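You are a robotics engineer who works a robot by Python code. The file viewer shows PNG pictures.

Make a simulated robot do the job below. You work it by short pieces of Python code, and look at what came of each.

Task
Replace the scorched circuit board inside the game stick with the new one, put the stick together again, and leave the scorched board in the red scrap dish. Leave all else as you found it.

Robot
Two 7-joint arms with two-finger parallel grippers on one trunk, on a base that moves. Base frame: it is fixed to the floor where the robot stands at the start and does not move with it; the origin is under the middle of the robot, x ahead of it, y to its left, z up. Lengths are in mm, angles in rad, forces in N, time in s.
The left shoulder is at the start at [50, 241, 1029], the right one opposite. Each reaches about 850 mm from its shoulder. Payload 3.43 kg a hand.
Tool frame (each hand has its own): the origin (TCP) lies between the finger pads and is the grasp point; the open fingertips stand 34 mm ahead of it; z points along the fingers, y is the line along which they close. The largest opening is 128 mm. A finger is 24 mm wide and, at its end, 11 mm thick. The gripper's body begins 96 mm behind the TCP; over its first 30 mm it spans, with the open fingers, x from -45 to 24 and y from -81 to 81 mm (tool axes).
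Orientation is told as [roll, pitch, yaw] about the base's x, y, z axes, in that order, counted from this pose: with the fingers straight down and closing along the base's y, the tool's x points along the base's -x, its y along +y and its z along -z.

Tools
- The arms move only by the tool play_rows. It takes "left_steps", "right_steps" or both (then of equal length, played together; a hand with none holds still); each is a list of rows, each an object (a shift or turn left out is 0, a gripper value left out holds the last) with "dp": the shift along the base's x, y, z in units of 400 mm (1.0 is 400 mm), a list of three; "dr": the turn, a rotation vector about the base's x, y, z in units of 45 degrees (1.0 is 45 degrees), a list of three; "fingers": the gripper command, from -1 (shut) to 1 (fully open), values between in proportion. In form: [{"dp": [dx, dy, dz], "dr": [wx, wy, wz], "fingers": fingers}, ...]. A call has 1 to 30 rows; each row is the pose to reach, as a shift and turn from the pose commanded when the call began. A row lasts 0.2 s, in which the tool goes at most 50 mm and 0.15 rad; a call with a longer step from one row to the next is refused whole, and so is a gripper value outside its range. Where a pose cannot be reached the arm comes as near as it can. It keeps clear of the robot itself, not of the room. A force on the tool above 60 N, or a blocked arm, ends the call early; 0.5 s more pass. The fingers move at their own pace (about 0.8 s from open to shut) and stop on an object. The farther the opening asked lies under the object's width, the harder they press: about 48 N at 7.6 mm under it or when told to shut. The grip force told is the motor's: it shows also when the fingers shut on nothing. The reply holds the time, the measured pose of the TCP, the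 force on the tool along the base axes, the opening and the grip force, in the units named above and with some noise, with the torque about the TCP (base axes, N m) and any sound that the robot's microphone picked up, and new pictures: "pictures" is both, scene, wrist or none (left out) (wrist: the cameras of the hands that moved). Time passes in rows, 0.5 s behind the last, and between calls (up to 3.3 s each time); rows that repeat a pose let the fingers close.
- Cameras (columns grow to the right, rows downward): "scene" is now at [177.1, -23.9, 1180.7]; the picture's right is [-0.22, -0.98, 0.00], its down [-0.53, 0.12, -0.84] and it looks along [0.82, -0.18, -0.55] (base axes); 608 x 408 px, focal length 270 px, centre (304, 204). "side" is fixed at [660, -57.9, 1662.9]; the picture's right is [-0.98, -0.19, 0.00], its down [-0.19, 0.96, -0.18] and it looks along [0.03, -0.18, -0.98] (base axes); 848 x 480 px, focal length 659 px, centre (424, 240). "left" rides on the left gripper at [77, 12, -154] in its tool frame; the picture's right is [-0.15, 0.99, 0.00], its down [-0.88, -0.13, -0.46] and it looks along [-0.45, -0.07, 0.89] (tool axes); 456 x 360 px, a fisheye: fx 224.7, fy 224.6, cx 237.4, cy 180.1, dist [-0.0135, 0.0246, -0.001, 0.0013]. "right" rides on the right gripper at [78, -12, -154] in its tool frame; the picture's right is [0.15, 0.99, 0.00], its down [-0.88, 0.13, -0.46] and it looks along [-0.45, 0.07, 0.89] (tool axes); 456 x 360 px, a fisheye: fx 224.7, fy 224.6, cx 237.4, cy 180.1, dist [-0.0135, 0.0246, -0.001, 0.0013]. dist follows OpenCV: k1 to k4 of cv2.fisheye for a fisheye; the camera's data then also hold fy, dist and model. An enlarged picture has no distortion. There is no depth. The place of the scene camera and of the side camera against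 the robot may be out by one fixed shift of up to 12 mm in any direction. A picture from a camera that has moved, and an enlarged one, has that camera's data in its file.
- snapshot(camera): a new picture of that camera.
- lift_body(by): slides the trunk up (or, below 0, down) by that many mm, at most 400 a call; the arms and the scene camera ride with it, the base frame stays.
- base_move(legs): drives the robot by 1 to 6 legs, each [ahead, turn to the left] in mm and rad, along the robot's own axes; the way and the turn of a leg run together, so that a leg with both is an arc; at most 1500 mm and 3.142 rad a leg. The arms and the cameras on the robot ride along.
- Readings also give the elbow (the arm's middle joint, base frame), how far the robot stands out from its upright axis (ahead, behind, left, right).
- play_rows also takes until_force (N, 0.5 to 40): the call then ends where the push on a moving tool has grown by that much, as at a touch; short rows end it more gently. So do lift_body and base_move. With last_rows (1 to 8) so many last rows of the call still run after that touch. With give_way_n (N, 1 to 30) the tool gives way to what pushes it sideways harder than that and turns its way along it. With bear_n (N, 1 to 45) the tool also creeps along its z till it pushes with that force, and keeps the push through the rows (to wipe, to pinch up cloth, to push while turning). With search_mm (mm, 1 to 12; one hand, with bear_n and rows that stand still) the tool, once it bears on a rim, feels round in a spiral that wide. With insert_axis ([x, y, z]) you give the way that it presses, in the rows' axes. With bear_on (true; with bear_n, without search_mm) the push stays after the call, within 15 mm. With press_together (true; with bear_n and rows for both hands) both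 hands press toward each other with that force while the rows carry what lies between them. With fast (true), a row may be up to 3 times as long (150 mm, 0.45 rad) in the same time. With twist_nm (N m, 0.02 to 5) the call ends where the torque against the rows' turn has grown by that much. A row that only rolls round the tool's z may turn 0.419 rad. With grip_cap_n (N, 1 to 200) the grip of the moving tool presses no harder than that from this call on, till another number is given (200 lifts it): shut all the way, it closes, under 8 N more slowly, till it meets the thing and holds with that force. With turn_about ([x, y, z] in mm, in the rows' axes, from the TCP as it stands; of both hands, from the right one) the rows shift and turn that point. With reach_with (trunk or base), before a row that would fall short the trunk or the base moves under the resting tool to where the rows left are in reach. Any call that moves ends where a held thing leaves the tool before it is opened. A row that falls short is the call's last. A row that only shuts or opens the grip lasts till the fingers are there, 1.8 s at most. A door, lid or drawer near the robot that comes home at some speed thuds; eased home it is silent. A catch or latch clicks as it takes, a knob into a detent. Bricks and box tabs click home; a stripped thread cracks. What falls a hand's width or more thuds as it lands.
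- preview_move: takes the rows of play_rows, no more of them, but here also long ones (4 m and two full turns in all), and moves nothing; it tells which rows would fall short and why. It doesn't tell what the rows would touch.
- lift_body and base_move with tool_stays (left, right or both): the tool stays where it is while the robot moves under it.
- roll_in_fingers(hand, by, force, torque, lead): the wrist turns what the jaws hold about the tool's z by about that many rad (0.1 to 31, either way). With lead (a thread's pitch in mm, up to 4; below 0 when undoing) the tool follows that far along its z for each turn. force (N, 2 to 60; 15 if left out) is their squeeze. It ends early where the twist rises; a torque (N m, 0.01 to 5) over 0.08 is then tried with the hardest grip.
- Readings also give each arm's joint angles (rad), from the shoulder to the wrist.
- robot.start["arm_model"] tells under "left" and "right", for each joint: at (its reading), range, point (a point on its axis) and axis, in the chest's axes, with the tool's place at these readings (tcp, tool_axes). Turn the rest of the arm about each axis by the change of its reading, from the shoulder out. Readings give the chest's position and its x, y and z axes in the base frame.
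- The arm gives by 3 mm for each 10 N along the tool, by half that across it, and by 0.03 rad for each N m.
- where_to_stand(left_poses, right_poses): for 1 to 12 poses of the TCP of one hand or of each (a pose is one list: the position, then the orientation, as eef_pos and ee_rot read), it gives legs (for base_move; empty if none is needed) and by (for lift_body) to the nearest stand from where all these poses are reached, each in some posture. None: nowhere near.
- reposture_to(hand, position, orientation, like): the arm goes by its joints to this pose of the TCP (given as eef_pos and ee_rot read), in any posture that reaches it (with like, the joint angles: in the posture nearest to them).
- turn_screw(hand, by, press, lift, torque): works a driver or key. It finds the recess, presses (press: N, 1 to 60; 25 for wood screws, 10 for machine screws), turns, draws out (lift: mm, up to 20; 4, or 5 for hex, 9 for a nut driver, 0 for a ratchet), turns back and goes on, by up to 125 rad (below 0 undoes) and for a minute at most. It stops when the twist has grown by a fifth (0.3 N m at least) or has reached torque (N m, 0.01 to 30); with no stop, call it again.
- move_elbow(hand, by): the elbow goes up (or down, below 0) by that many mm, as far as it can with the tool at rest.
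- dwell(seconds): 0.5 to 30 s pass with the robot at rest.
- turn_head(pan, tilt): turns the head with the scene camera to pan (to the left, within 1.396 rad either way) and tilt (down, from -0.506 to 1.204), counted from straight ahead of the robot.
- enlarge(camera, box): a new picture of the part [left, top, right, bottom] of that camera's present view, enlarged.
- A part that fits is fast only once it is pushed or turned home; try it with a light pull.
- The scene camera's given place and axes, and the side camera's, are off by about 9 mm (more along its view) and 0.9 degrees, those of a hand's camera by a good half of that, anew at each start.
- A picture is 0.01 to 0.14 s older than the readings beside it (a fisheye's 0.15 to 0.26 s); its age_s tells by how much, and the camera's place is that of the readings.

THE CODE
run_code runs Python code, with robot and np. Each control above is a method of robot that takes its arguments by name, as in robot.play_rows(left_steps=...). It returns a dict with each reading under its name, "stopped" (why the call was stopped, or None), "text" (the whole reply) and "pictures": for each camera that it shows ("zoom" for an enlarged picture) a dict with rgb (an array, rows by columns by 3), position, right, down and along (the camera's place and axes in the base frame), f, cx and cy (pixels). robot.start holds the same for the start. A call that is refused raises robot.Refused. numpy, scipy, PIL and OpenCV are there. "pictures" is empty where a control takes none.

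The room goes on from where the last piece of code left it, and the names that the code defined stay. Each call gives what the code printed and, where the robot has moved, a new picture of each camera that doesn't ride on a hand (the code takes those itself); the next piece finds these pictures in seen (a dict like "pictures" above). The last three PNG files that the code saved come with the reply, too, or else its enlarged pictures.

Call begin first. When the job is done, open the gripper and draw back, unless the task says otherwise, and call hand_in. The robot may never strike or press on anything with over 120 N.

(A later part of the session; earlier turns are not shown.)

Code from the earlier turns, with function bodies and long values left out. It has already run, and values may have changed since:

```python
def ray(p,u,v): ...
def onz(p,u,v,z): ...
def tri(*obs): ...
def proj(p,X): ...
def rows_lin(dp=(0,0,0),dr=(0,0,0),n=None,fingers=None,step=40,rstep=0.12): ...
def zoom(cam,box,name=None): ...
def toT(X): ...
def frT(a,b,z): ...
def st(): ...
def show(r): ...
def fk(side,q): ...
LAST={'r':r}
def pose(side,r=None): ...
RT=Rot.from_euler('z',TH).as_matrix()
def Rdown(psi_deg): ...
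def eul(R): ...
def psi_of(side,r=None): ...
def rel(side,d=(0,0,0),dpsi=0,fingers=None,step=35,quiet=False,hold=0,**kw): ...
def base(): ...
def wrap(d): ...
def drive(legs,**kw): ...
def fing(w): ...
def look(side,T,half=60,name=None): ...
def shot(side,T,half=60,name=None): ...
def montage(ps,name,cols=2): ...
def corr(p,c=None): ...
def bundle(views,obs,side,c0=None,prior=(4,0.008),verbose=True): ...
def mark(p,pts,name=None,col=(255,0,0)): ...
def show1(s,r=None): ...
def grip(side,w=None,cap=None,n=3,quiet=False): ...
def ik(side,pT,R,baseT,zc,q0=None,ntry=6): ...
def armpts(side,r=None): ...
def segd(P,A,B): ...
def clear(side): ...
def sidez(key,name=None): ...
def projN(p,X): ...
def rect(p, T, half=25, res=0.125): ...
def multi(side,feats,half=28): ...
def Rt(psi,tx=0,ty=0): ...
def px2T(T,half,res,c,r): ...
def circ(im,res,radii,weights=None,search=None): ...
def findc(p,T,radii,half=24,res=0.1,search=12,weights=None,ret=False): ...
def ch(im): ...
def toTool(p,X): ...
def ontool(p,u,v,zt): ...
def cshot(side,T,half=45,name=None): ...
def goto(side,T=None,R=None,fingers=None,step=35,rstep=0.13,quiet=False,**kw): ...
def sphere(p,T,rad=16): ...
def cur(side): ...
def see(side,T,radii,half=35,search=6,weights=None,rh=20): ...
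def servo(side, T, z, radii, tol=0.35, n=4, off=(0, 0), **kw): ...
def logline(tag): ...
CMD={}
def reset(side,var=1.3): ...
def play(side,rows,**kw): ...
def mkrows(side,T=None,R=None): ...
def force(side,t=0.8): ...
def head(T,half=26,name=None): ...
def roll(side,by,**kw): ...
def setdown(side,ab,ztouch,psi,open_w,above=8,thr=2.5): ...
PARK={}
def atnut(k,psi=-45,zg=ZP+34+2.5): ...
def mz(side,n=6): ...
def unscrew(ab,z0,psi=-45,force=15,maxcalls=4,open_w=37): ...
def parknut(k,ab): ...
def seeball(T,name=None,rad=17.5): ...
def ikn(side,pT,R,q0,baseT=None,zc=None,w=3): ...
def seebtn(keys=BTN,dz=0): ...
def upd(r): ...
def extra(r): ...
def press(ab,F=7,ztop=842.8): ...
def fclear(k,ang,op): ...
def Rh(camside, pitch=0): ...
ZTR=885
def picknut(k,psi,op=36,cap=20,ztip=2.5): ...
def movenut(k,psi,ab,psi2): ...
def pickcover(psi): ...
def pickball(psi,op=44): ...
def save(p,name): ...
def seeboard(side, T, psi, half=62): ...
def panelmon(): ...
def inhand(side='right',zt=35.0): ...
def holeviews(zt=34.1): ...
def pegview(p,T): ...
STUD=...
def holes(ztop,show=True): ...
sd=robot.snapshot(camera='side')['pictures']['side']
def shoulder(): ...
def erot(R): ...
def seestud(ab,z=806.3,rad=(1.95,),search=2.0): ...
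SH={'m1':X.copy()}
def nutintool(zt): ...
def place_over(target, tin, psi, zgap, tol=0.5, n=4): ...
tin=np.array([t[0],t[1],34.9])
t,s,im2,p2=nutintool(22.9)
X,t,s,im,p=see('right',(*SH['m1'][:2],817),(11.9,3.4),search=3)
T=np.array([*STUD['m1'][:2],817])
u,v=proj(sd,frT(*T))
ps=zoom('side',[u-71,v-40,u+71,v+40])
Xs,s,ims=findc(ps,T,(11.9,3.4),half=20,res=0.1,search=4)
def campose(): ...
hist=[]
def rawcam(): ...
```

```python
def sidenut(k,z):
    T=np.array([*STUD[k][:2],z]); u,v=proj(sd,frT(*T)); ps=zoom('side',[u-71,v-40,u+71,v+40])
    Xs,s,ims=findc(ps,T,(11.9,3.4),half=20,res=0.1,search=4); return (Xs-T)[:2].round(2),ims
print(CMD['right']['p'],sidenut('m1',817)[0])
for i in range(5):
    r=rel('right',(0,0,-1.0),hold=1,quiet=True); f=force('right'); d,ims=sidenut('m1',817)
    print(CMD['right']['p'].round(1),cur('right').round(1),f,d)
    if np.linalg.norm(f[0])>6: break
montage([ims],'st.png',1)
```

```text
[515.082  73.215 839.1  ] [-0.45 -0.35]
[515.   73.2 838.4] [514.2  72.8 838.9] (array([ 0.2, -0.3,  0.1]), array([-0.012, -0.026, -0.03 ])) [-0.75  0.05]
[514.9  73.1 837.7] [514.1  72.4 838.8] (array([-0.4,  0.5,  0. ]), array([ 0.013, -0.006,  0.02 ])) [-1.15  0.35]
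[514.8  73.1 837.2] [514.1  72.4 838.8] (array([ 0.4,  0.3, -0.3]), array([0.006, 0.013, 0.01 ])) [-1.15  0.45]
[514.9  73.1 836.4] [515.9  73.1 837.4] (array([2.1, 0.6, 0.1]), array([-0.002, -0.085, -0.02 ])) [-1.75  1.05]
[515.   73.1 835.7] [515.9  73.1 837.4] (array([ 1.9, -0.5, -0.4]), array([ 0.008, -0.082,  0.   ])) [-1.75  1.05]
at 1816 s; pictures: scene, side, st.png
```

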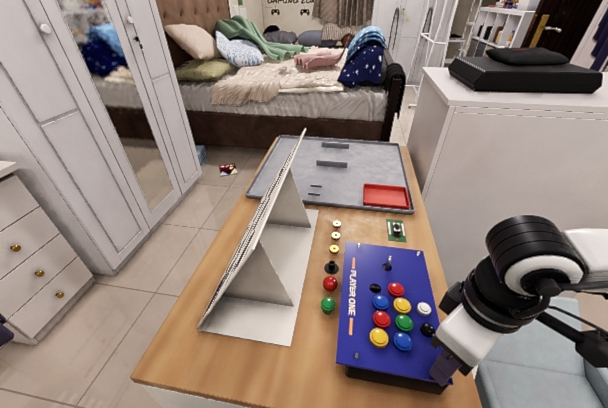

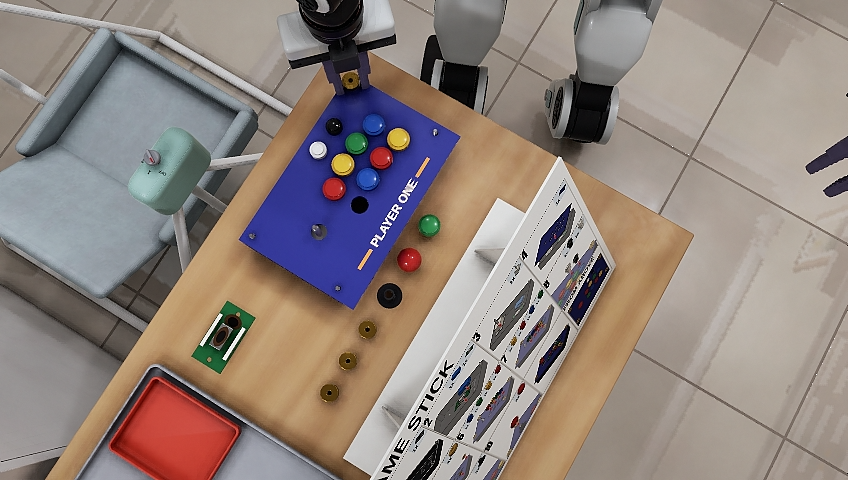

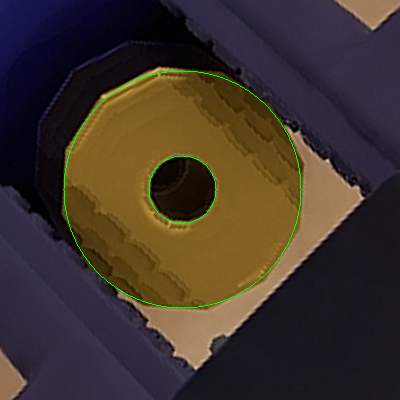

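```python
for i in range(6):
    r=rel('right',(0.3 if i==0 else 0,0,-1.0),hold=1,quiet=True); f=force('right'); d,ims=sidenut('m1',812.6)
    print(CMD['right']['p'].round(1),cur('right').round(1),f,d)
    if f[0][2]>2.5: break
montage([ims],'st.png',1)
```

```text
[515.4  73.1 835.1] [516.   73.1 837.4] (array([-0.1, -1. ,  2.1]), array([ 0.017, -0.079,  0.04 ])) [-0.25 -0.35]
[515.4  73.1 834.1] [515.9  73.1 837.4] (array([ 1.2, -0.2,  4.8]), array([ 0.008, -0.114, -0.02 ])) [-0.25 -0.35]
at 1819 s; pictures: scene, side, st.png
```

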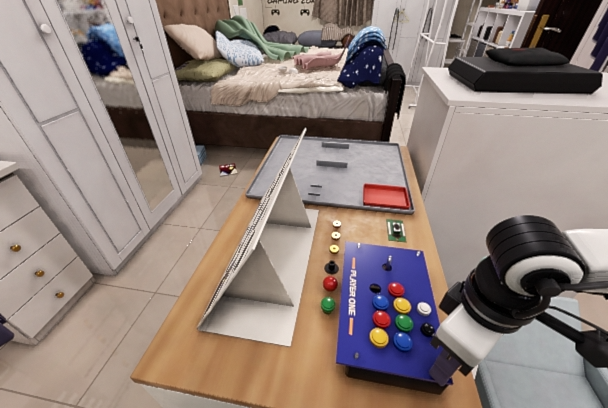

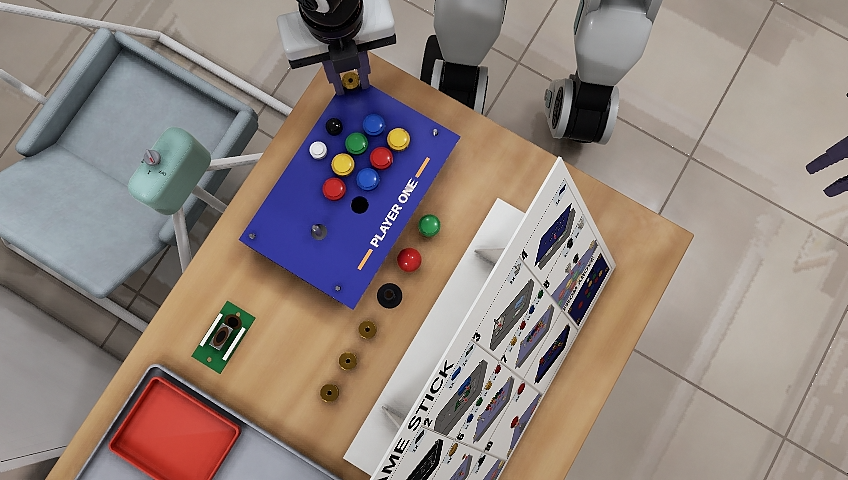

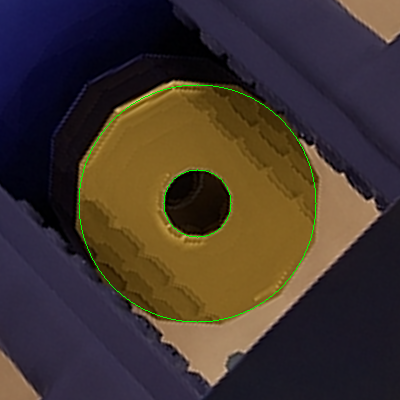

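```python
A1c=CMD['right']['p'].copy()
r=roll('right',7.0,force=15,lead=1.0); print(r['text'][:600])
d,ims=sidenut('m1',811.5); print(d)
X,t,s,im,p=see('right',(*SH['m1'][:2],811.5),(11.9,3.4),search=3); print(X-SH['m1'])
montage([ims,im,np.asarray(p['rgb'])],'st.png',3)
```

```text
right T [515.3  73.3 834.3] rp [0.0, 0.008] psi -86.4 F [-0.4  0.1  0.6] M [ 0.01 -0.02 -0.01] w 38.2 g 0.1  fingers rolled: 6.999 | strokes: 3
time_s: 1838.2
left_eef_pos: [265.2, -329.1, 1001.7]
left_ee_rot: [-0.001, 0.002, 0.769]
left_ft_force: [0.5, -0.1, -0.3]
left_mean force: [-0.19, -0.14, 0.02]
left_moment: [-0.01, 0.02, 0.02]
left_gripper_width: 20.1
left_grip_force: 0.2
left_joint angles: [1.93, 1.1, -1.634, 1.981, 1.826, -1.744, 0.063]
left_elbow: [52.8, -535.7, 1179.7]
right_eef_pos: [831.8, -404.7, 834.3]
right_ee_rot: [0.0, 0.008, -1.846]
right_ft_force: [-0.4, 0.2, 0.6]
right_mean force: [0.06, -0.33, 0.36]
right_moment: [0.0, -0.02, -0.01]
right_gripper_width: 38.2
right_grip_force: 0.1
right_joint angles: [0.916, 1.25
[-0.35 -0.25]
[-2.35 -0.75  5.2 ]
at 1839 s; pictures: scene, side, st.png
```

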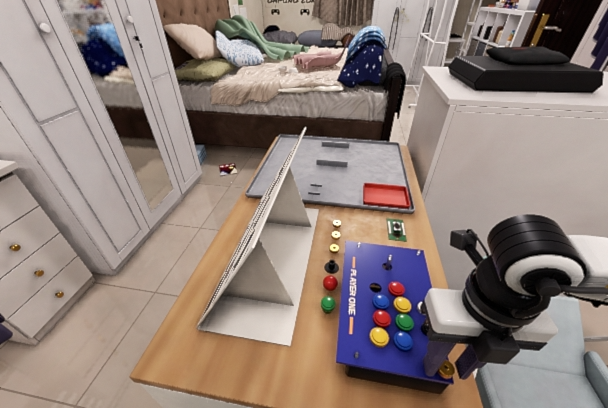

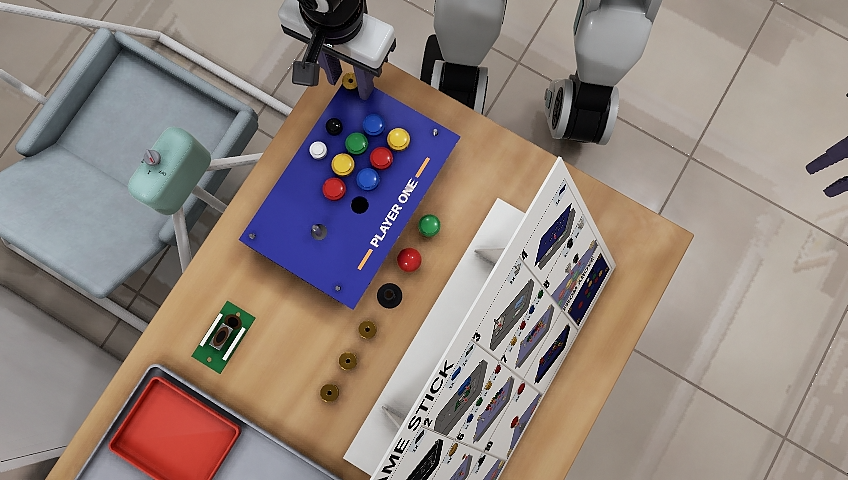

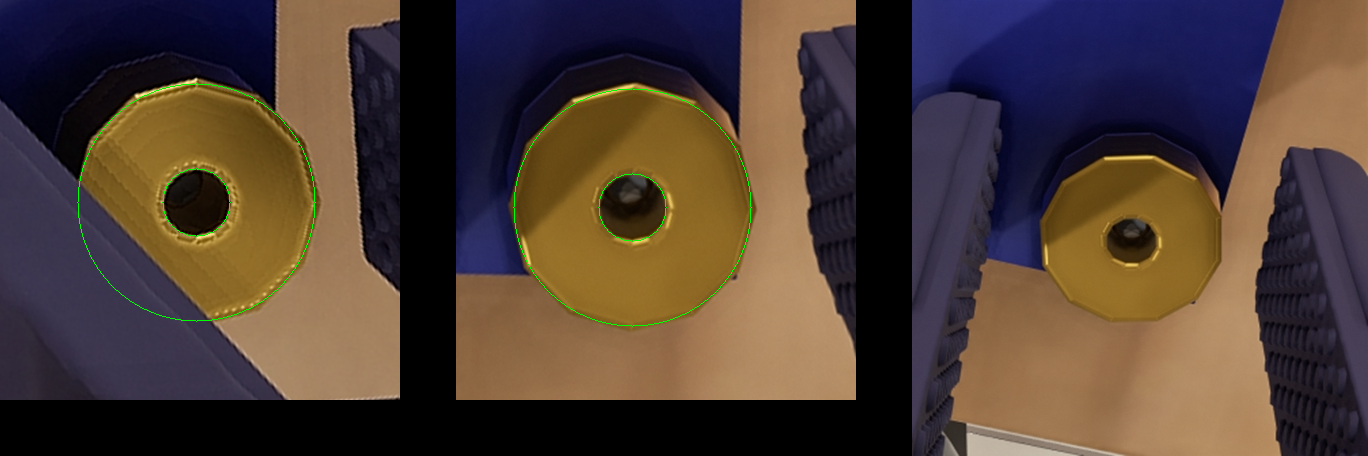

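```python
goto('right',(515.3,72.9,835.8),Rdown(110),rstep=0.14); clear('right')
r=roll('right',14.0,force=15,lead=1.0); print(r['stopped'])
print(sidenut('m1',809.3)[0]); clear('right')
if not r['stopped']:
    goto('right',(515.3,72.9,834.0),Rdown(110),rstep=0.14)
    r=roll('right',12.0,force=15,lead=1.0); print(r['stopped'])
    d,ims=sidenut('m1',808.3); print(d); montage([ims],'st.png',1)
print(r['text'][-500:])
```

```text
right T [514.4  72.4 834.8] rp [-0.001, -0.003] psi 110.3 F [0.  1.7 0.5] M [ 0.   -0.01  0.01] w 38.2 g 0.1  
right axis distance to sheet: upper 461.0 fore 300.0 hand 294.0 elbow [ 811.   22. 1077.] q [1.018, 1.267, -1.211, 2.393, -1.806, 1.571, -2.026]
right T [516.6  72.4 833.5] rp [-0.008, 0.002] psi -152.8 F [-0.2 -0.4 -0.5] M [0.   0.   0.03] w 37.8 g 0.1  fingers rolled: 13.998 | strokes: 5
None
[ 1.45 -1.55]
right axis distance to sheet: upper 461.0 fore 300.0 hand 294.0 elbow [ 802.    4. 1012.] q [0.511, 1.131, -0.644, 2.398, -1.904, 1.787, 2.501]
right T [515.1  74.1 834.6] rp [0.0, 0.001] psi 110.4 F [ 0.2 -0.2 -0.6] M [-0.02  0.02 -0.01] w 37.8 g 0.1  
right T [514.9  71.6 832.8] rp [0.003, -0.002] psi -68.9 F [-0.1 -0.7 -0.6] M [ 0.   -0.01  0.02] w 38.0 g 0.1 STOP:it turns too hard, or the strokes slip, at about 0.33 N m fingers rolled: 5.201 | strokes: 5
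it turns too hard, or the strokes slip, at about 0.33 N m
[-0.35 -0.35]
_joint angles: [0.572, 1.155, -0.719, 2.393, -1.885, 1.758, 1.047]
right_elbow: [1083.1, -564.1, 1017.8]
trunk travel left (down, up): [-299.0, 102.0]
robot x, y, heading: [568.6, -718.0, 1.601]
stands out: [462.0, 280.0, 572.0, 588.0]
chest position: [567.6, -716.3, 1129.0]
chest axes: [[-0.033, 0.9995, 0.0], [-0.9995, -0.033, 0.0], [0.0, 0.0, 1.0]]
head pan, tilt: [-0.202, 0.648]
stops so far: 1
fingers rolled: 5.201
strokes: 5
stopped: it turns too hard, or the strokes slip, at about 0.33 N m
at 1927 s; pictures: scene, side, st.png
```

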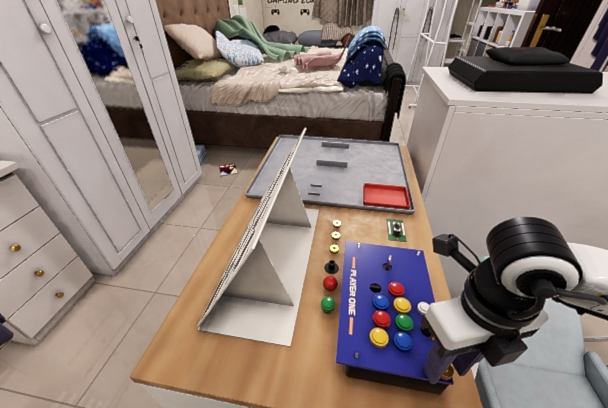

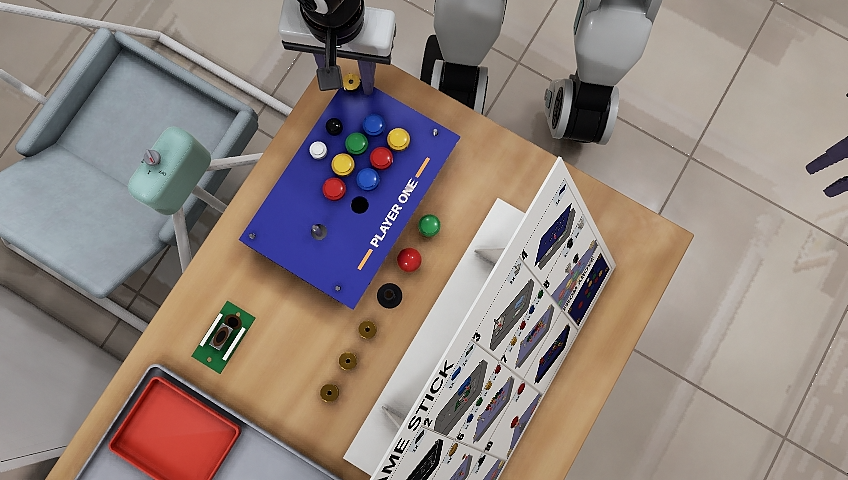

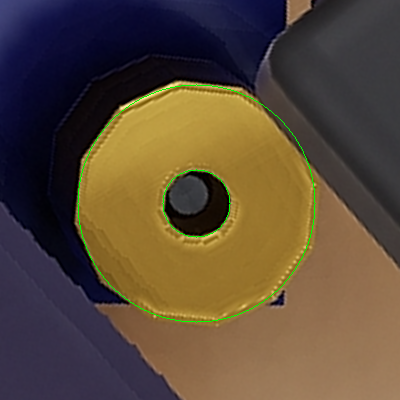

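```python
rel('right',(0,0,25),step=5,quiet=True)
goto('right',(530,160,930),Rdown(20),step=20); clear('right')
r=upd(robot.move_elbow(hand='right',by=100)); reset('right'); clear('right')
r=drive([(18,0),(0,10.5)]); reset('left'); reset('right')
s=shoulder(); print(base(),s,{k:round(np.linalg.norm(np.array(v[:2])-s)) for k,v in {**STUD,**PARK}.items()}); clear('right')
r=upd(robot.turn_head(pan=-0.55,tilt=0.78))
```

```text
right T [529.2 160.6 931.9] rp [0.008, 0.002] psi 20.3 F [ 0.5 -0.2  0. ] M [0.   0.   0.01] w 38.0 g 0.1  
right axis distance to sheet: upper 460.0 fore 344.0 hand 306.0 elbow [ 791.   43. 1078.] q [1.096, 1.175, -0.876, 2.096, -1.607, 1.871, -0.703]
right axis distance to sheet: upper 462.0 fore 346.0 hand 308.0 elbow [ 804.   34. 1174.] q [2.011, 1.234, -1.944, 2.098, -1.433, 1.532, -0.714]
t 1937.5 stop None | base T [ 364. -294.] head 121.9 chest z 1130.9
  left T [ -92.7 -107.4 1000.7] rot [0.0, 0.0, 0.955] F [-0.1, 0.5, 0.6] M [0.02, 0.03, 0.0] w 20.1 g 0.1
  right T [433.3 199.1 931.1] rot [0.006, -0.002, 0.198] F [0.1, 0.5, 0.4] M [0.01, 0.02, 0.02] w 38.0 g 0.1

(np.float64(364.30466264497085), np.float64(-294.1958068619164), np.float64(121.90214954890428)) [ 542.479 -124.387] {'m1': 196, 'm2': 253, 'm4': 445, 'm3': 473, 'n2': 569, 'n1': 330, 'ball': 426, 'cover': 475, 'n4': 615, 'n3': 524, 'g1': 378, 'new': 607, 'old': 588}
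right axis distance to sheet: upper 405.0 fore 264.0 hand 212.0 elbow [ 726.  124. 1175.] q [2.009, 1.234, -1.943, 2.098, -1.433, 1.534, -0.714]
at 1939 s; pictures: scene, side
```

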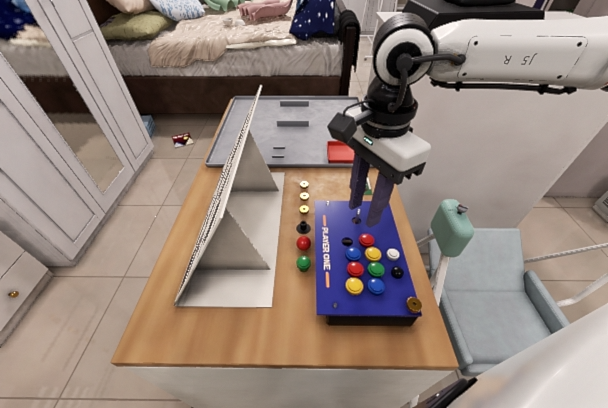

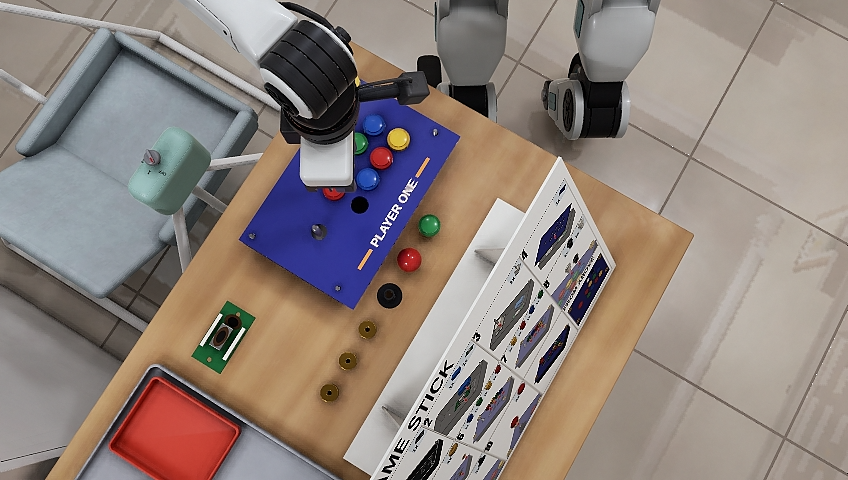

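```python
def meas_stud(k,psis=(-45,135),z=850):
    ab=STUD[k][:2]+np.array([-1.7,2.4]); out=[];ims=[]
    goto('right',(*ab,ZTR),Rdown(psis[0]),step=20,quiet=True)
    for ps in psis:
        goto('right',(*ab,z),Rdown(ps),step=12,rstep=0.14,quiet=True)
        X,t,s,im,p=seestud(ab,search=2.5); print(k,ps,X,round(s,2)); out.append(X); ims.append(im)
    goto('right',(*ab,ZTR),Rdown(psis[-1]),step=12,quiet=True)
    SH[k]=np.mean(out,0); print(k,SH[k],'vs side',SH[k]-STUD[k]); return ims
ims=meas_stud('m2'); clear('right')
goto('right',(345,150,ZTR+10),Rdown(60),step=25,quiet=True)
goto('right',(330,300,ZTR+10),Rdown(20),step=25); clear('right')
montage(ims,'st.png',2)
```

```text
m2 -45 [378.561  73.733 806.3  ] 0.62
m2 135 [379.461  74.233 806.3  ] 0.59
m2 [379.011  73.983 806.3  ] vs side [-3.025  3.125 -0.   ]
right axis distance to sheet: upper 401.0 fore 193.0 hand 159.0 elbow [ 658.  161. 1195.] q [1.962, 0.976, -2.037, 2.412, -1.522, 1.323, -1.991]
right T [329.6 299.1 894.6] rp [-0.003, -0.003] psi 19.7 F [ 0.6 -0.5  0.2] M [0.03 0.01 0.01] w 38.0 g 0.0  
right axis distance to sheet: upper 384.0 fore 160.0 hand 107.0 elbow [ 596.  177. 1196.] q [1.885, 0.773, -2.051, 1.508, -1.325, 1.339, -0.705]
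at 1954 s; pictures: scene, side, st.png
```

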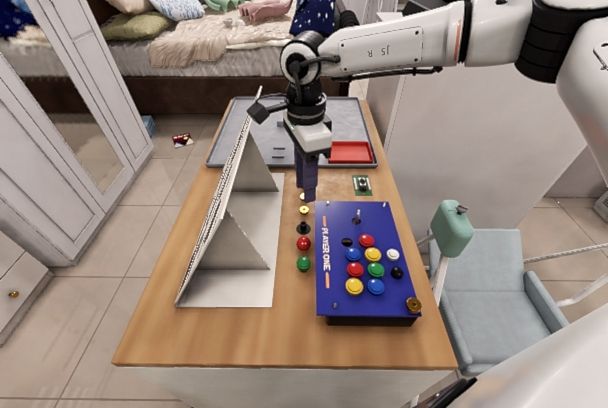

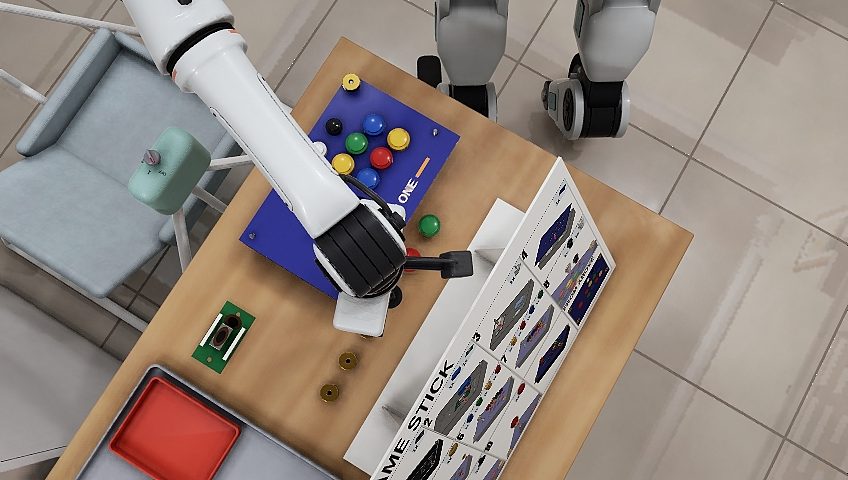

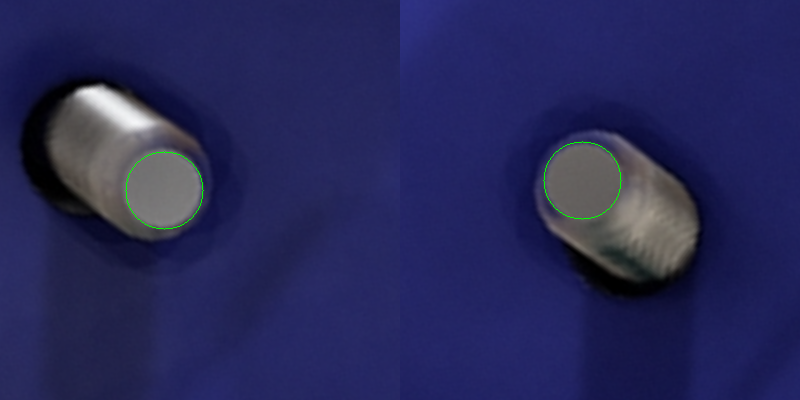

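```python
goto('right',(400,370,910),Rdown(0),step=20,quiet=True)
goto('right',(400,390,910),Rdown(-90),rstep=0.14,quiet=True)
goto('right',(390,400,910),Rdown(-175),rstep=0.14); clear('right')
z,t,im=picknut('n2',-175,ztip=1.5); clear('right'); print(CMD['right']['p'])
t,s,im2,p=nutintool(23.5); print(t,s)
montage([im,im2],'st.png',2)
```

```text
right T [388.6 401.1 910.1] rp [0.001, -0.002] psi 184.8 F [ 0.4  0.1 -0.4] M [ 0.   -0.01 -0.01] w 38.0 g 0.0  
right axis distance to sheet: upper 380.0 fore 216.0 hand 169.0 elbow [ 586.  179. 1197.] q [1.901, 0.731, -2.171, 1.068, -1.168, 1.375, 2.265]
n2 gripped at z 775.2 w 23.9 in tool [-1.03  0.23 23.2 ] 0.9
right axis distance to sheet: upper 344.0 fore 152.0 hand 105.0 elbow [ 526.  185. 1181.] q [1.805, 0.552, -2.157, 0.909, -1.121, 1.347, 2.288]
[326.058 402.653 885.2  ]
[ 0.35  -1.324 23.2  ] 0.9125432968139648
at 1972 s; pictures: scene, side, st.png
```

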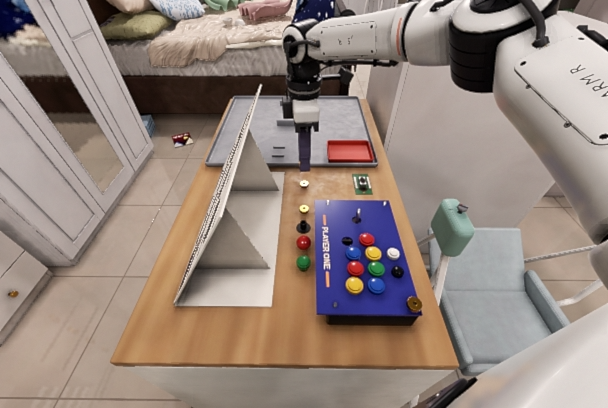

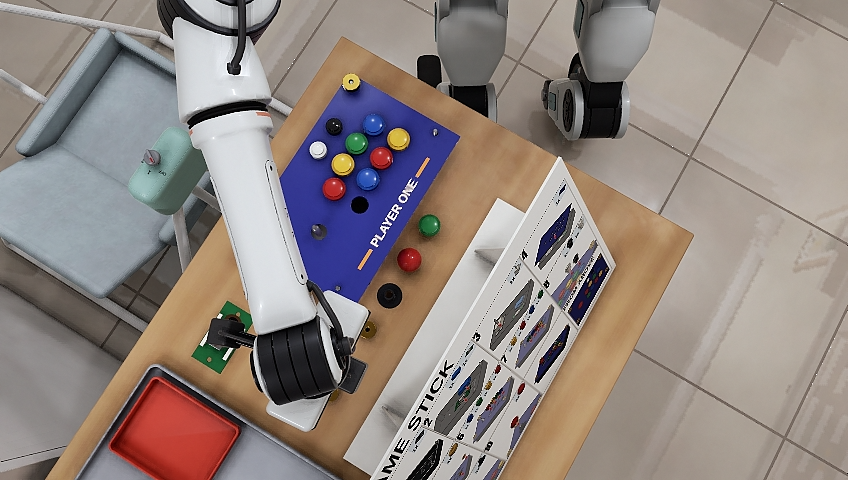

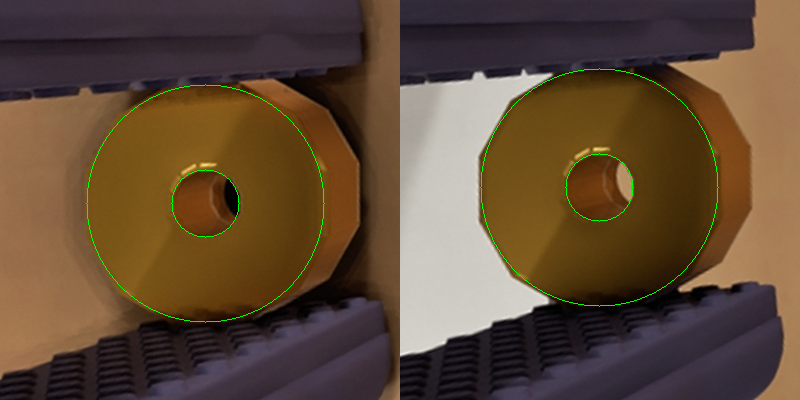

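```python
def feel_down(zunder_off,zstart,zexp,Fz=3.5,maxn=16):
    # step down, follow side forces; zunder_off: part's underside below TCP
    for i in range(maxn):
        f,m=force('right',0.8); zu=CMD['right']['p'][2]-zunder_off+max(f[2],0)*0.3
        print('  cmd',CMD['right']['p'].round(1),'under',round(zu,1),'F',f)
        lat=f[:2]*0.22 if np.linalg.norm(f[:2])>1.1 else np.zeros(2)
        lat=np.clip(lat,-0.8,0.8)
        if f[2]>Fz:
            if zu<zexp+1.8: return True
            if np.linalg.norm(lat)==0 or f[2]>9: return False
            rel('right',(*lat,0),hold=1,quiet=True); continue
        if zu<zexp-3: return False
        rel('right',(*lat,-1.0),hold=1,quiet=True)
    return False
def overstud(k,tin,psi):
    R=Rdown(psi); off=RT.T@(R@np.array(tin)); T=SH[k]-off
    goto('right',(*T[:2],T[2]+14),R,step=10,quiet=True); goto('right',(*T[:2],T[2]+6),R,step=3,quiet=True); goto('right',(*T[:2],T[2]+1.5),R,step=2,quiet=True)
goto('right',(385,340,905),Rdown(-175),step=20,quiet=True)
goto('right',(385,200,905),Rdown(-60),step=20,rstep=0.14,quiet=True)
goto('right',(385,120,895),Rdown(40),step=20,rstep=0.14,quiet=True)
goto('right',(*SH['m2'][:2],ZTR),Rdown(135),step=20,rstep=0.14); clear('right')
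t,s,im2,p=nutintool(23.3); print(t,s)
tin=np.array([(-1.03+0.35+t[0])/3,(0.23-1.32+t[1])/3,35.3]); print(tin)
overstud('m2',tin,135)
ok=feel_down(35.3,807.8,800.7); print(ok)
X,t,s,im,p=see('right',(*SH['m2'][:2],812.7),(11.9,3.4),search=3); print(X-SH['m2'])
montage([im,np.asarray(p['rgb'])],'st.png',2)
```

```text
right T [378.4  72.1 885.3] rp [0.002, -0.001] psi 135.2 F [-0.   0.7 -0.5] M [-0.    0.01  0.01] w 23.8 g 19.1  
right axis distance to sheet: upper 402.0 fore 194.0 hand 160.0 elbow [ 661.  161. 1185.] q [1.899, 0.995, -1.977, 2.419, -1.55, 1.351, -1.988]
[-1.766 -1.785 23.098] 0.7523453235626221
[-0.815 -0.958 35.3  ]
  cmd [379.   72.8 843.1] under 807.8 F [ 0.3  0.4 -0.2]
  cmd [378.9  72.9 842.1] under 806.8 F [-0.3  0.6  0.1]
  cmd [379.  73. 841.] under 805.7 F [-0.1  0.5 -1.3]
  cmd [379.  73. 840.] under 804.8 F [-0.3  0.8  0.3]
  cmd [379.2  73.1 839. ] under 803.7 F [ 0.6 -0.7 -0.6]
  cmd [379.3  73.2 838.1] under 803.6 F [2.6 0.3 2.7]
  cmd [379.9  73.4 837.2] under 801.9 F [ 1.4 -0.3 -0.1]
  cmd [380.2  73.3 836.3] under 801.0 F [ 0.   0.  -1.1]
  cmd [380.2  73.3 835.2] under 799.9 F [-0.5 -1.1 -1.6]
  cmd [380.1  73.1 834.2] under 799.0 F [ 2.9 -0.4  0.2]
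  cmd [380.7  73.1 833.3] under 798.7 F [ 1.2 -0.   2.2]
  cmd [381.   73.1 832.3] under 798.6 F [ 0.5 -0.2  5.2]
True
[ 1.15 -1.05  6.4 ]
at 2002 s; pictures: scene, side, st.png
```

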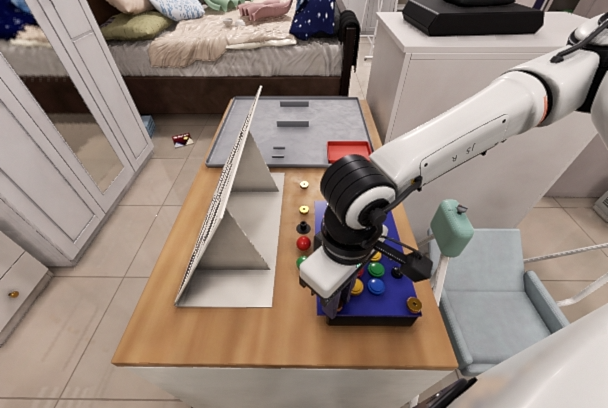

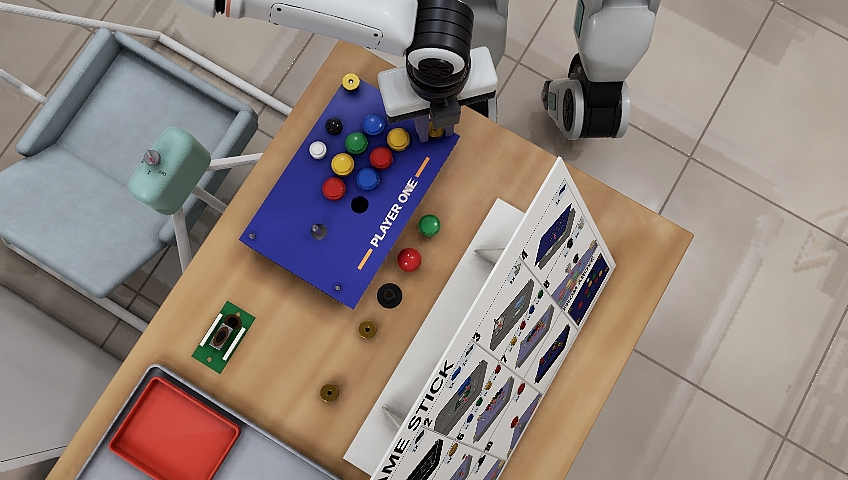

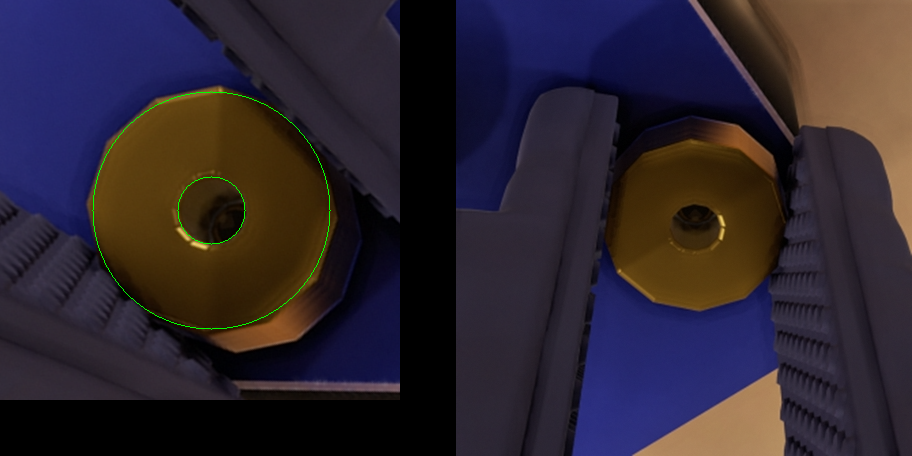

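```python
def tighten(k,psi=110,ztop=812.6):
    ab=CMD['right']['p'][:2].copy(); z0=CMD['right']['p'][2]+1.5; tot=0
    r=roll('right',7.0,force=15,lead=1.0); tot+=r['fingers rolled']
    for by in (14.0,12.0):
        if r['stopped']: break
        goto('right',(*ab,z0+0.5-tot/6.283*0.4),Rdown(psi),rstep=0.14,quiet=True) if abs(((psi-psi_of('right',LAST['r'])+180)%360)-180)<0 else turn_to(psi,(*ab,z0+0.5-tot/6.283*0.4))
        r=roll('right',by,force=15,lead=1.0); tot+=r['fingers rolled']
    print(k,'turns',round(tot/6.283,2),r['stopped']); return r
def psi_unwrapped():
    # psi that follows the wrist joint (no wrap)
    p=psi_of('right',LAST['r']); q7=LAST['r']['right_joint angles'][6]; est=-np.degrees(q7)
    return p+360*round((est-p)/360)
def turn_to(psi,T=None,**kw):
    p0=psi_unwrapped(); T0=CMD['right']['p'].copy(); T=T0 if T is None else np.array(T,float)
    n=int(np.ceil(abs(psi-p0)/140)) or 1
    for i in range(1,n+1):
        r=goto('right',T0+(T-T0)*i/n,Rdown(p0+(psi-p0)*i/n),rstep=0.14,step=20,quiet=True,**kw)
    return r
r=tighten('m2'); clear('right')
rel('right',(0,0,12),step=4,quiet=True)
X,t,s,im,p=see('right',(*SH['m2'][:2],808.3),(11.9,3.4),search=3); print(X-SH['m2'],s)
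montage([im,np.asarray(p['rgb'])],'st.png',2)
```

```text
right T [379.8  74.  833.6] rp [-0.001, 0.004] psi -86.3 F [-0.1  0.2 -0.4] M [-0.    0.03 -0.08] w 37.7 g 0.0  fingers rolled: 6.999 | strokes: 3
right T [380.5  74.7 829.9] rp [-0.011, 0.007] psi 27.0 F [0.  0.2 0.4] M [0.   0.   0.03] w 38.3 g 0.1  fingers rolled: 13.998 | strokes: 6
right T [379.9  72.9 831. ] rp [0.003, -0.011] psi 91.1 F [ 0.2 -0.5 -0.1] M [-0.03 -0.04 -0.01] w 38.2 g 0.0 STOP:it turns too hard, or the strokes slip, at about 0.32 N m fingers rolled: 5.219 | strokes: 6
m2 turns 4.17 it turns too hard, or the strokes slip, at about 0.32 N m
right axis distance to sheet: upper 397.0 fore 172.0 hand 162.0 elbow [ 673.  140. 1031.] q [0.941, 0.99, -1.169, 2.396, -1.911, 1.716, -1.295]
[ 1.45 -0.55  2.  ] 1.4480218887329102
at 2123 s; pictures: scene, side, st.png
```

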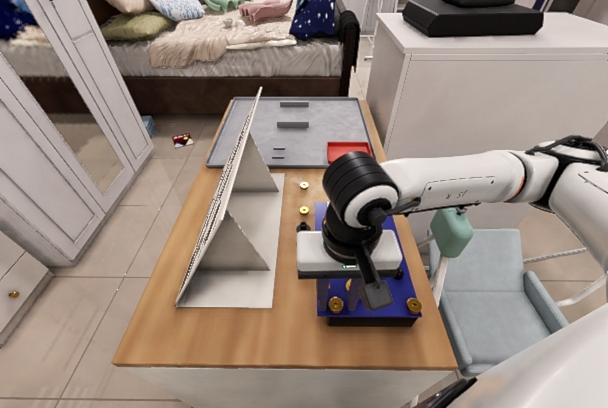

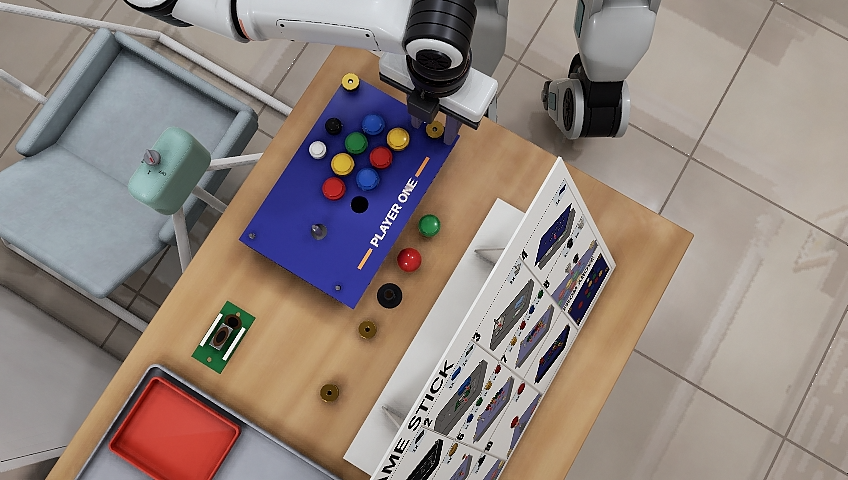

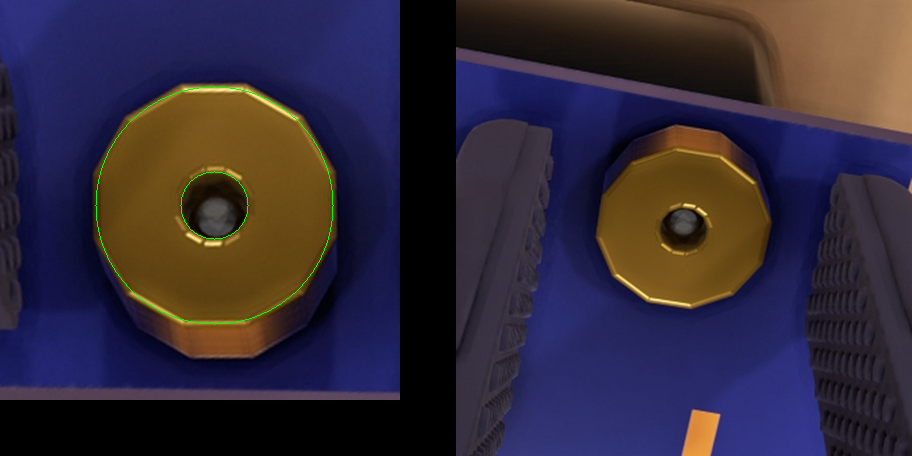

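```python
rel('right',(0,0,30),step=8,quiet=True)
goto('right',(540,190,935),Rdown(60),step=20,quiet=True)
r=upd(robot.move_elbow(hand='right',by=80)); reset('right'); clear('right')
r=drive([(0,10.5)]); reset('left'); reset('right')
s=shoulder(); print(base(),s,{k:round(np.linalg.norm(np.array(v[:2])-s)) for k,v in {**STUD,**PARK}.items()}); clear('right')
r=upd(robot.turn_head(pan=-0.75,tilt=0.75))
goto('right',(516,323,925),Rdown(90),step=20,quiet=True)
ims=meas_stud('m4',psis=(110,-60)); clear('right')
goto('right',(382,324,915),Rdown(-60),step=20,quiet=True)
ims+=meas_stud('m3',psis=(-60,110)); clear('right')
montage(ims,'st.png',4)
```

```text
right axis distance to sheet: upper 406.0 fore 355.0 hand 317.0 elbow [ 792.   38. 1225.] q [0.178, 1.878, -0.215, 2.189, -1.339, 1.377, -1.524]
t 2130.4 stop None | base T [ 365. -290.] head 132.3 chest z 1133.3
  left T [-119.3 -193.1 1001. ] rot [0.0, 0.0, 1.137] F [1.6, 0.1, 0.7] M [-0.02, 0.01, 0.02] w 20.1 g 0.2
  right T [451.1 216.  935.3] rot [-0.001, 0.001, 0.892] F [0.4, -0.3, -0.7] M [0.04, 0.04, 0.0] w 38.2 g 0.0

(np.float64(364.7017089411598), np.float64(-289.60316554795736), np.float64(132.27268564077218)) [509.397 -90.495] {'m1': 161, 'm2': 206, 'm4': 411, 'm3': 430, 'n2': 526, 'n1': 283, 'ball': 380, 'cover': 430, 'n4': 572, 'n3': 480, 'g1': 331, 'new': 567, 'old': 552}
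right axis distance to sheet: upper 364.0 fore 278.0 hand 228.0 elbow [ 727.  111. 1224.] q [0.183, 1.874, -0.218, 2.187, -1.339, 1.381, -1.531]
m4 110 [519.08  322.009 806.3  ] 0.21
m4 -60 [518.48  324.509 806.3  ] 0.51
m4 [518.78  323.259 806.3  ] vs side [0.375 2.875 0.   ]
right axis distance to sheet: upper 363.0 fore 315.0 hand 295.0 elbow [ 728.  120. 1192.] q [0.176, 1.778, -0.394, 1.787, -1.41, 1.318, 0.351]
m3 -60 [383.11  325.526 806.3  ] 0.48
m3 110 [382.61  325.026 806.3  ] 0.51
m3 [382.86  325.276 806.3  ] vs side [-0.575  4.225  0.   ]
right axis distance to sheet: upper 358.0 fore 193.0 hand 160.0 elbow [ 644.  181. 1073.] q [0.958, 1.199, -0.841, 1.7, -1.768, 1.744, -2.349]
at 2153 s; pictures: scene, side, st.png
```

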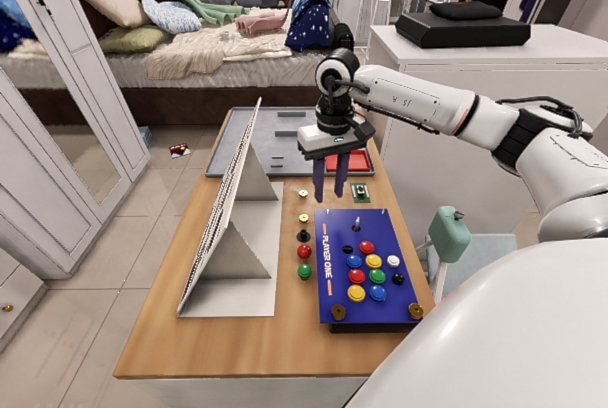

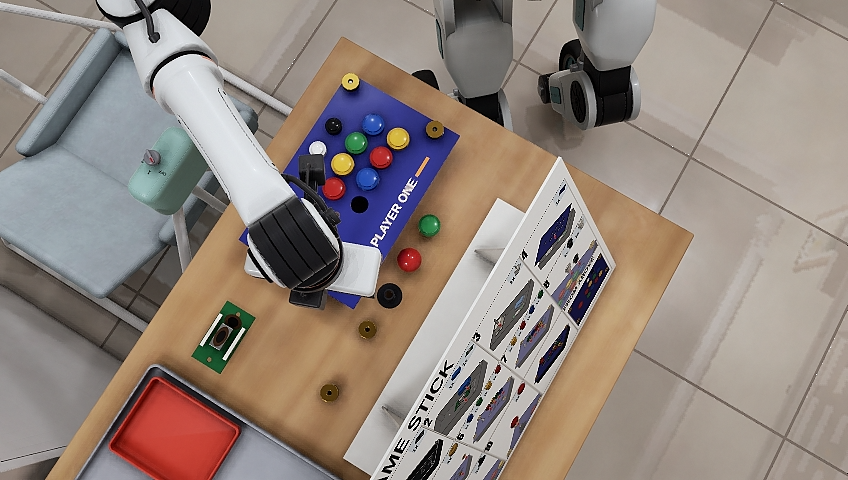

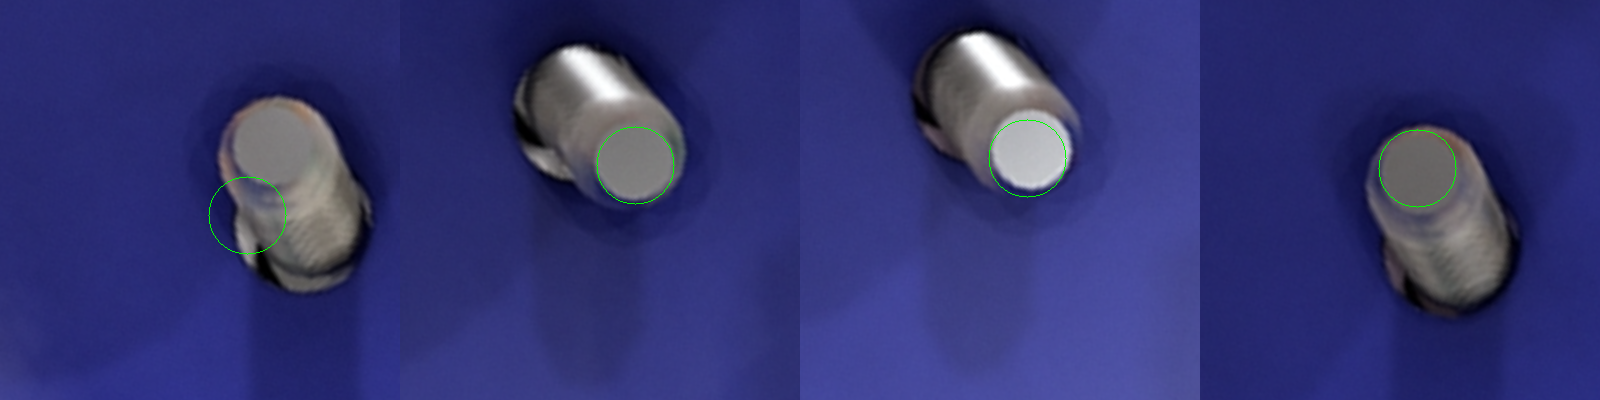

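```python
SH['m4']=np.array([519.4,325.0,806.3]); SH['m3']=np.array([382.9,325.5,806.3])
turn_to(-175,(390,350,910)); clear('right')
z,t,im=picknut('n3',-175,ztip=1.5); clear('right'); zg=CMD['right']['p'][2]
t1,s,im2,p=nutintool(23.5); print(t1,s)
goto('right',(383,330,905),Rdown(-175),step=20,quiet=True)
turn_to(110,(*SH['m3'][:2],ZTR+10)); clear('right')
t2,s,im3,p=nutintool(23.5); print(t2,s)
tin=np.array([*np.mean([t[:2],t1[:2],t2[:2]],0),35.5]); print(tin)
overstud('m3',tin,110)
ok=feel_down(35.5,807.8,800.7); print(ok)
X,t,s,im,p=see('right',(*SH['m3'][:2],812.7),(11.9,3.4),search=3); print(X-SH['m3'])
montage([im,np.asarray(p['rgb'])],'st.png',2)
```

```text
right axis distance to sheet: upper 353.0 fore 216.0 hand 168.0 elbow [ 628.  186. 1061.] q [0.934, 1.131, -0.668, 1.588, -1.836, 1.873, 2.524]
n3 gripped at z 774.9 w 23.8 in tool [ 0.98 -0.37 22.9 ] 0.96
right axis distance to sheet: upper 329.0 fore 150.0 hand 104.0 elbow [ 571.  198. 1042.] q [1.005, 0.935, -0.75, 1.459, -1.948, 1.862, 2.55]
[ 1.351 -2.46  22.995] 0.7070744037628174
right axis distance to sheet: upper 358.0 fore 202.0 hand 162.0 elbow [ 643.  183. 1079.] q [1.016, 1.208, -0.874, 1.684, -1.74, 1.758, -2.356]
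[ 0.868  0.686 23.404] 1.1640217304229736
[ 1.065 -0.715 35.5  ]
  cmd [381.8 326.4 843.4] under 808.1 F [-0.2 -0.4  0.6]
  cmd [381.8 326.5 842.5] under 807.0 F [ 0.3 -0.1 -0.2]
  cmd [381.8 326.5 841.5] under 806.0 F [ 0.3 -1.3 -0.2]
  cmd [381.8 326.2 840.6] under 805.1 F [ 0.4  0.  -0.9]
  cmd [381.8 326.3 839.5] under 804.2 F [0.9 0.4 0.4]
  cmd [381.8 326.2 838.7] under 803.9 F [2.3 0.5 2.4]
  cmd [382.3 326.3 837.7] under 803.2 F [ 2.2 -0.3  3.6]
  cmd [382.8 326.2 837.7] under 803.1 F [2.3 0.2 3.1]
  cmd [383.3 326.2 836.6] under 801.1 F [ 0.2 -0.6  0. ]
  cmd [383.3 326.1 835.6] under 800.1 F [-0.3  0.1 -1.3]
  cmd [383.3 326.  834.6] under 799.2 F [0.6 0.  0.3]
  cmd [383.3 325.9 833.6] under 799.0 F [-0.1 -0.7  3. ]
  cmd [383.3 325.9 832.6] under 798.5 F [ 0.2 -0.7  4.6]
True
[0.85 0.25 6.4 ]
at 2203 s; pictures: scene, side, st.png
```

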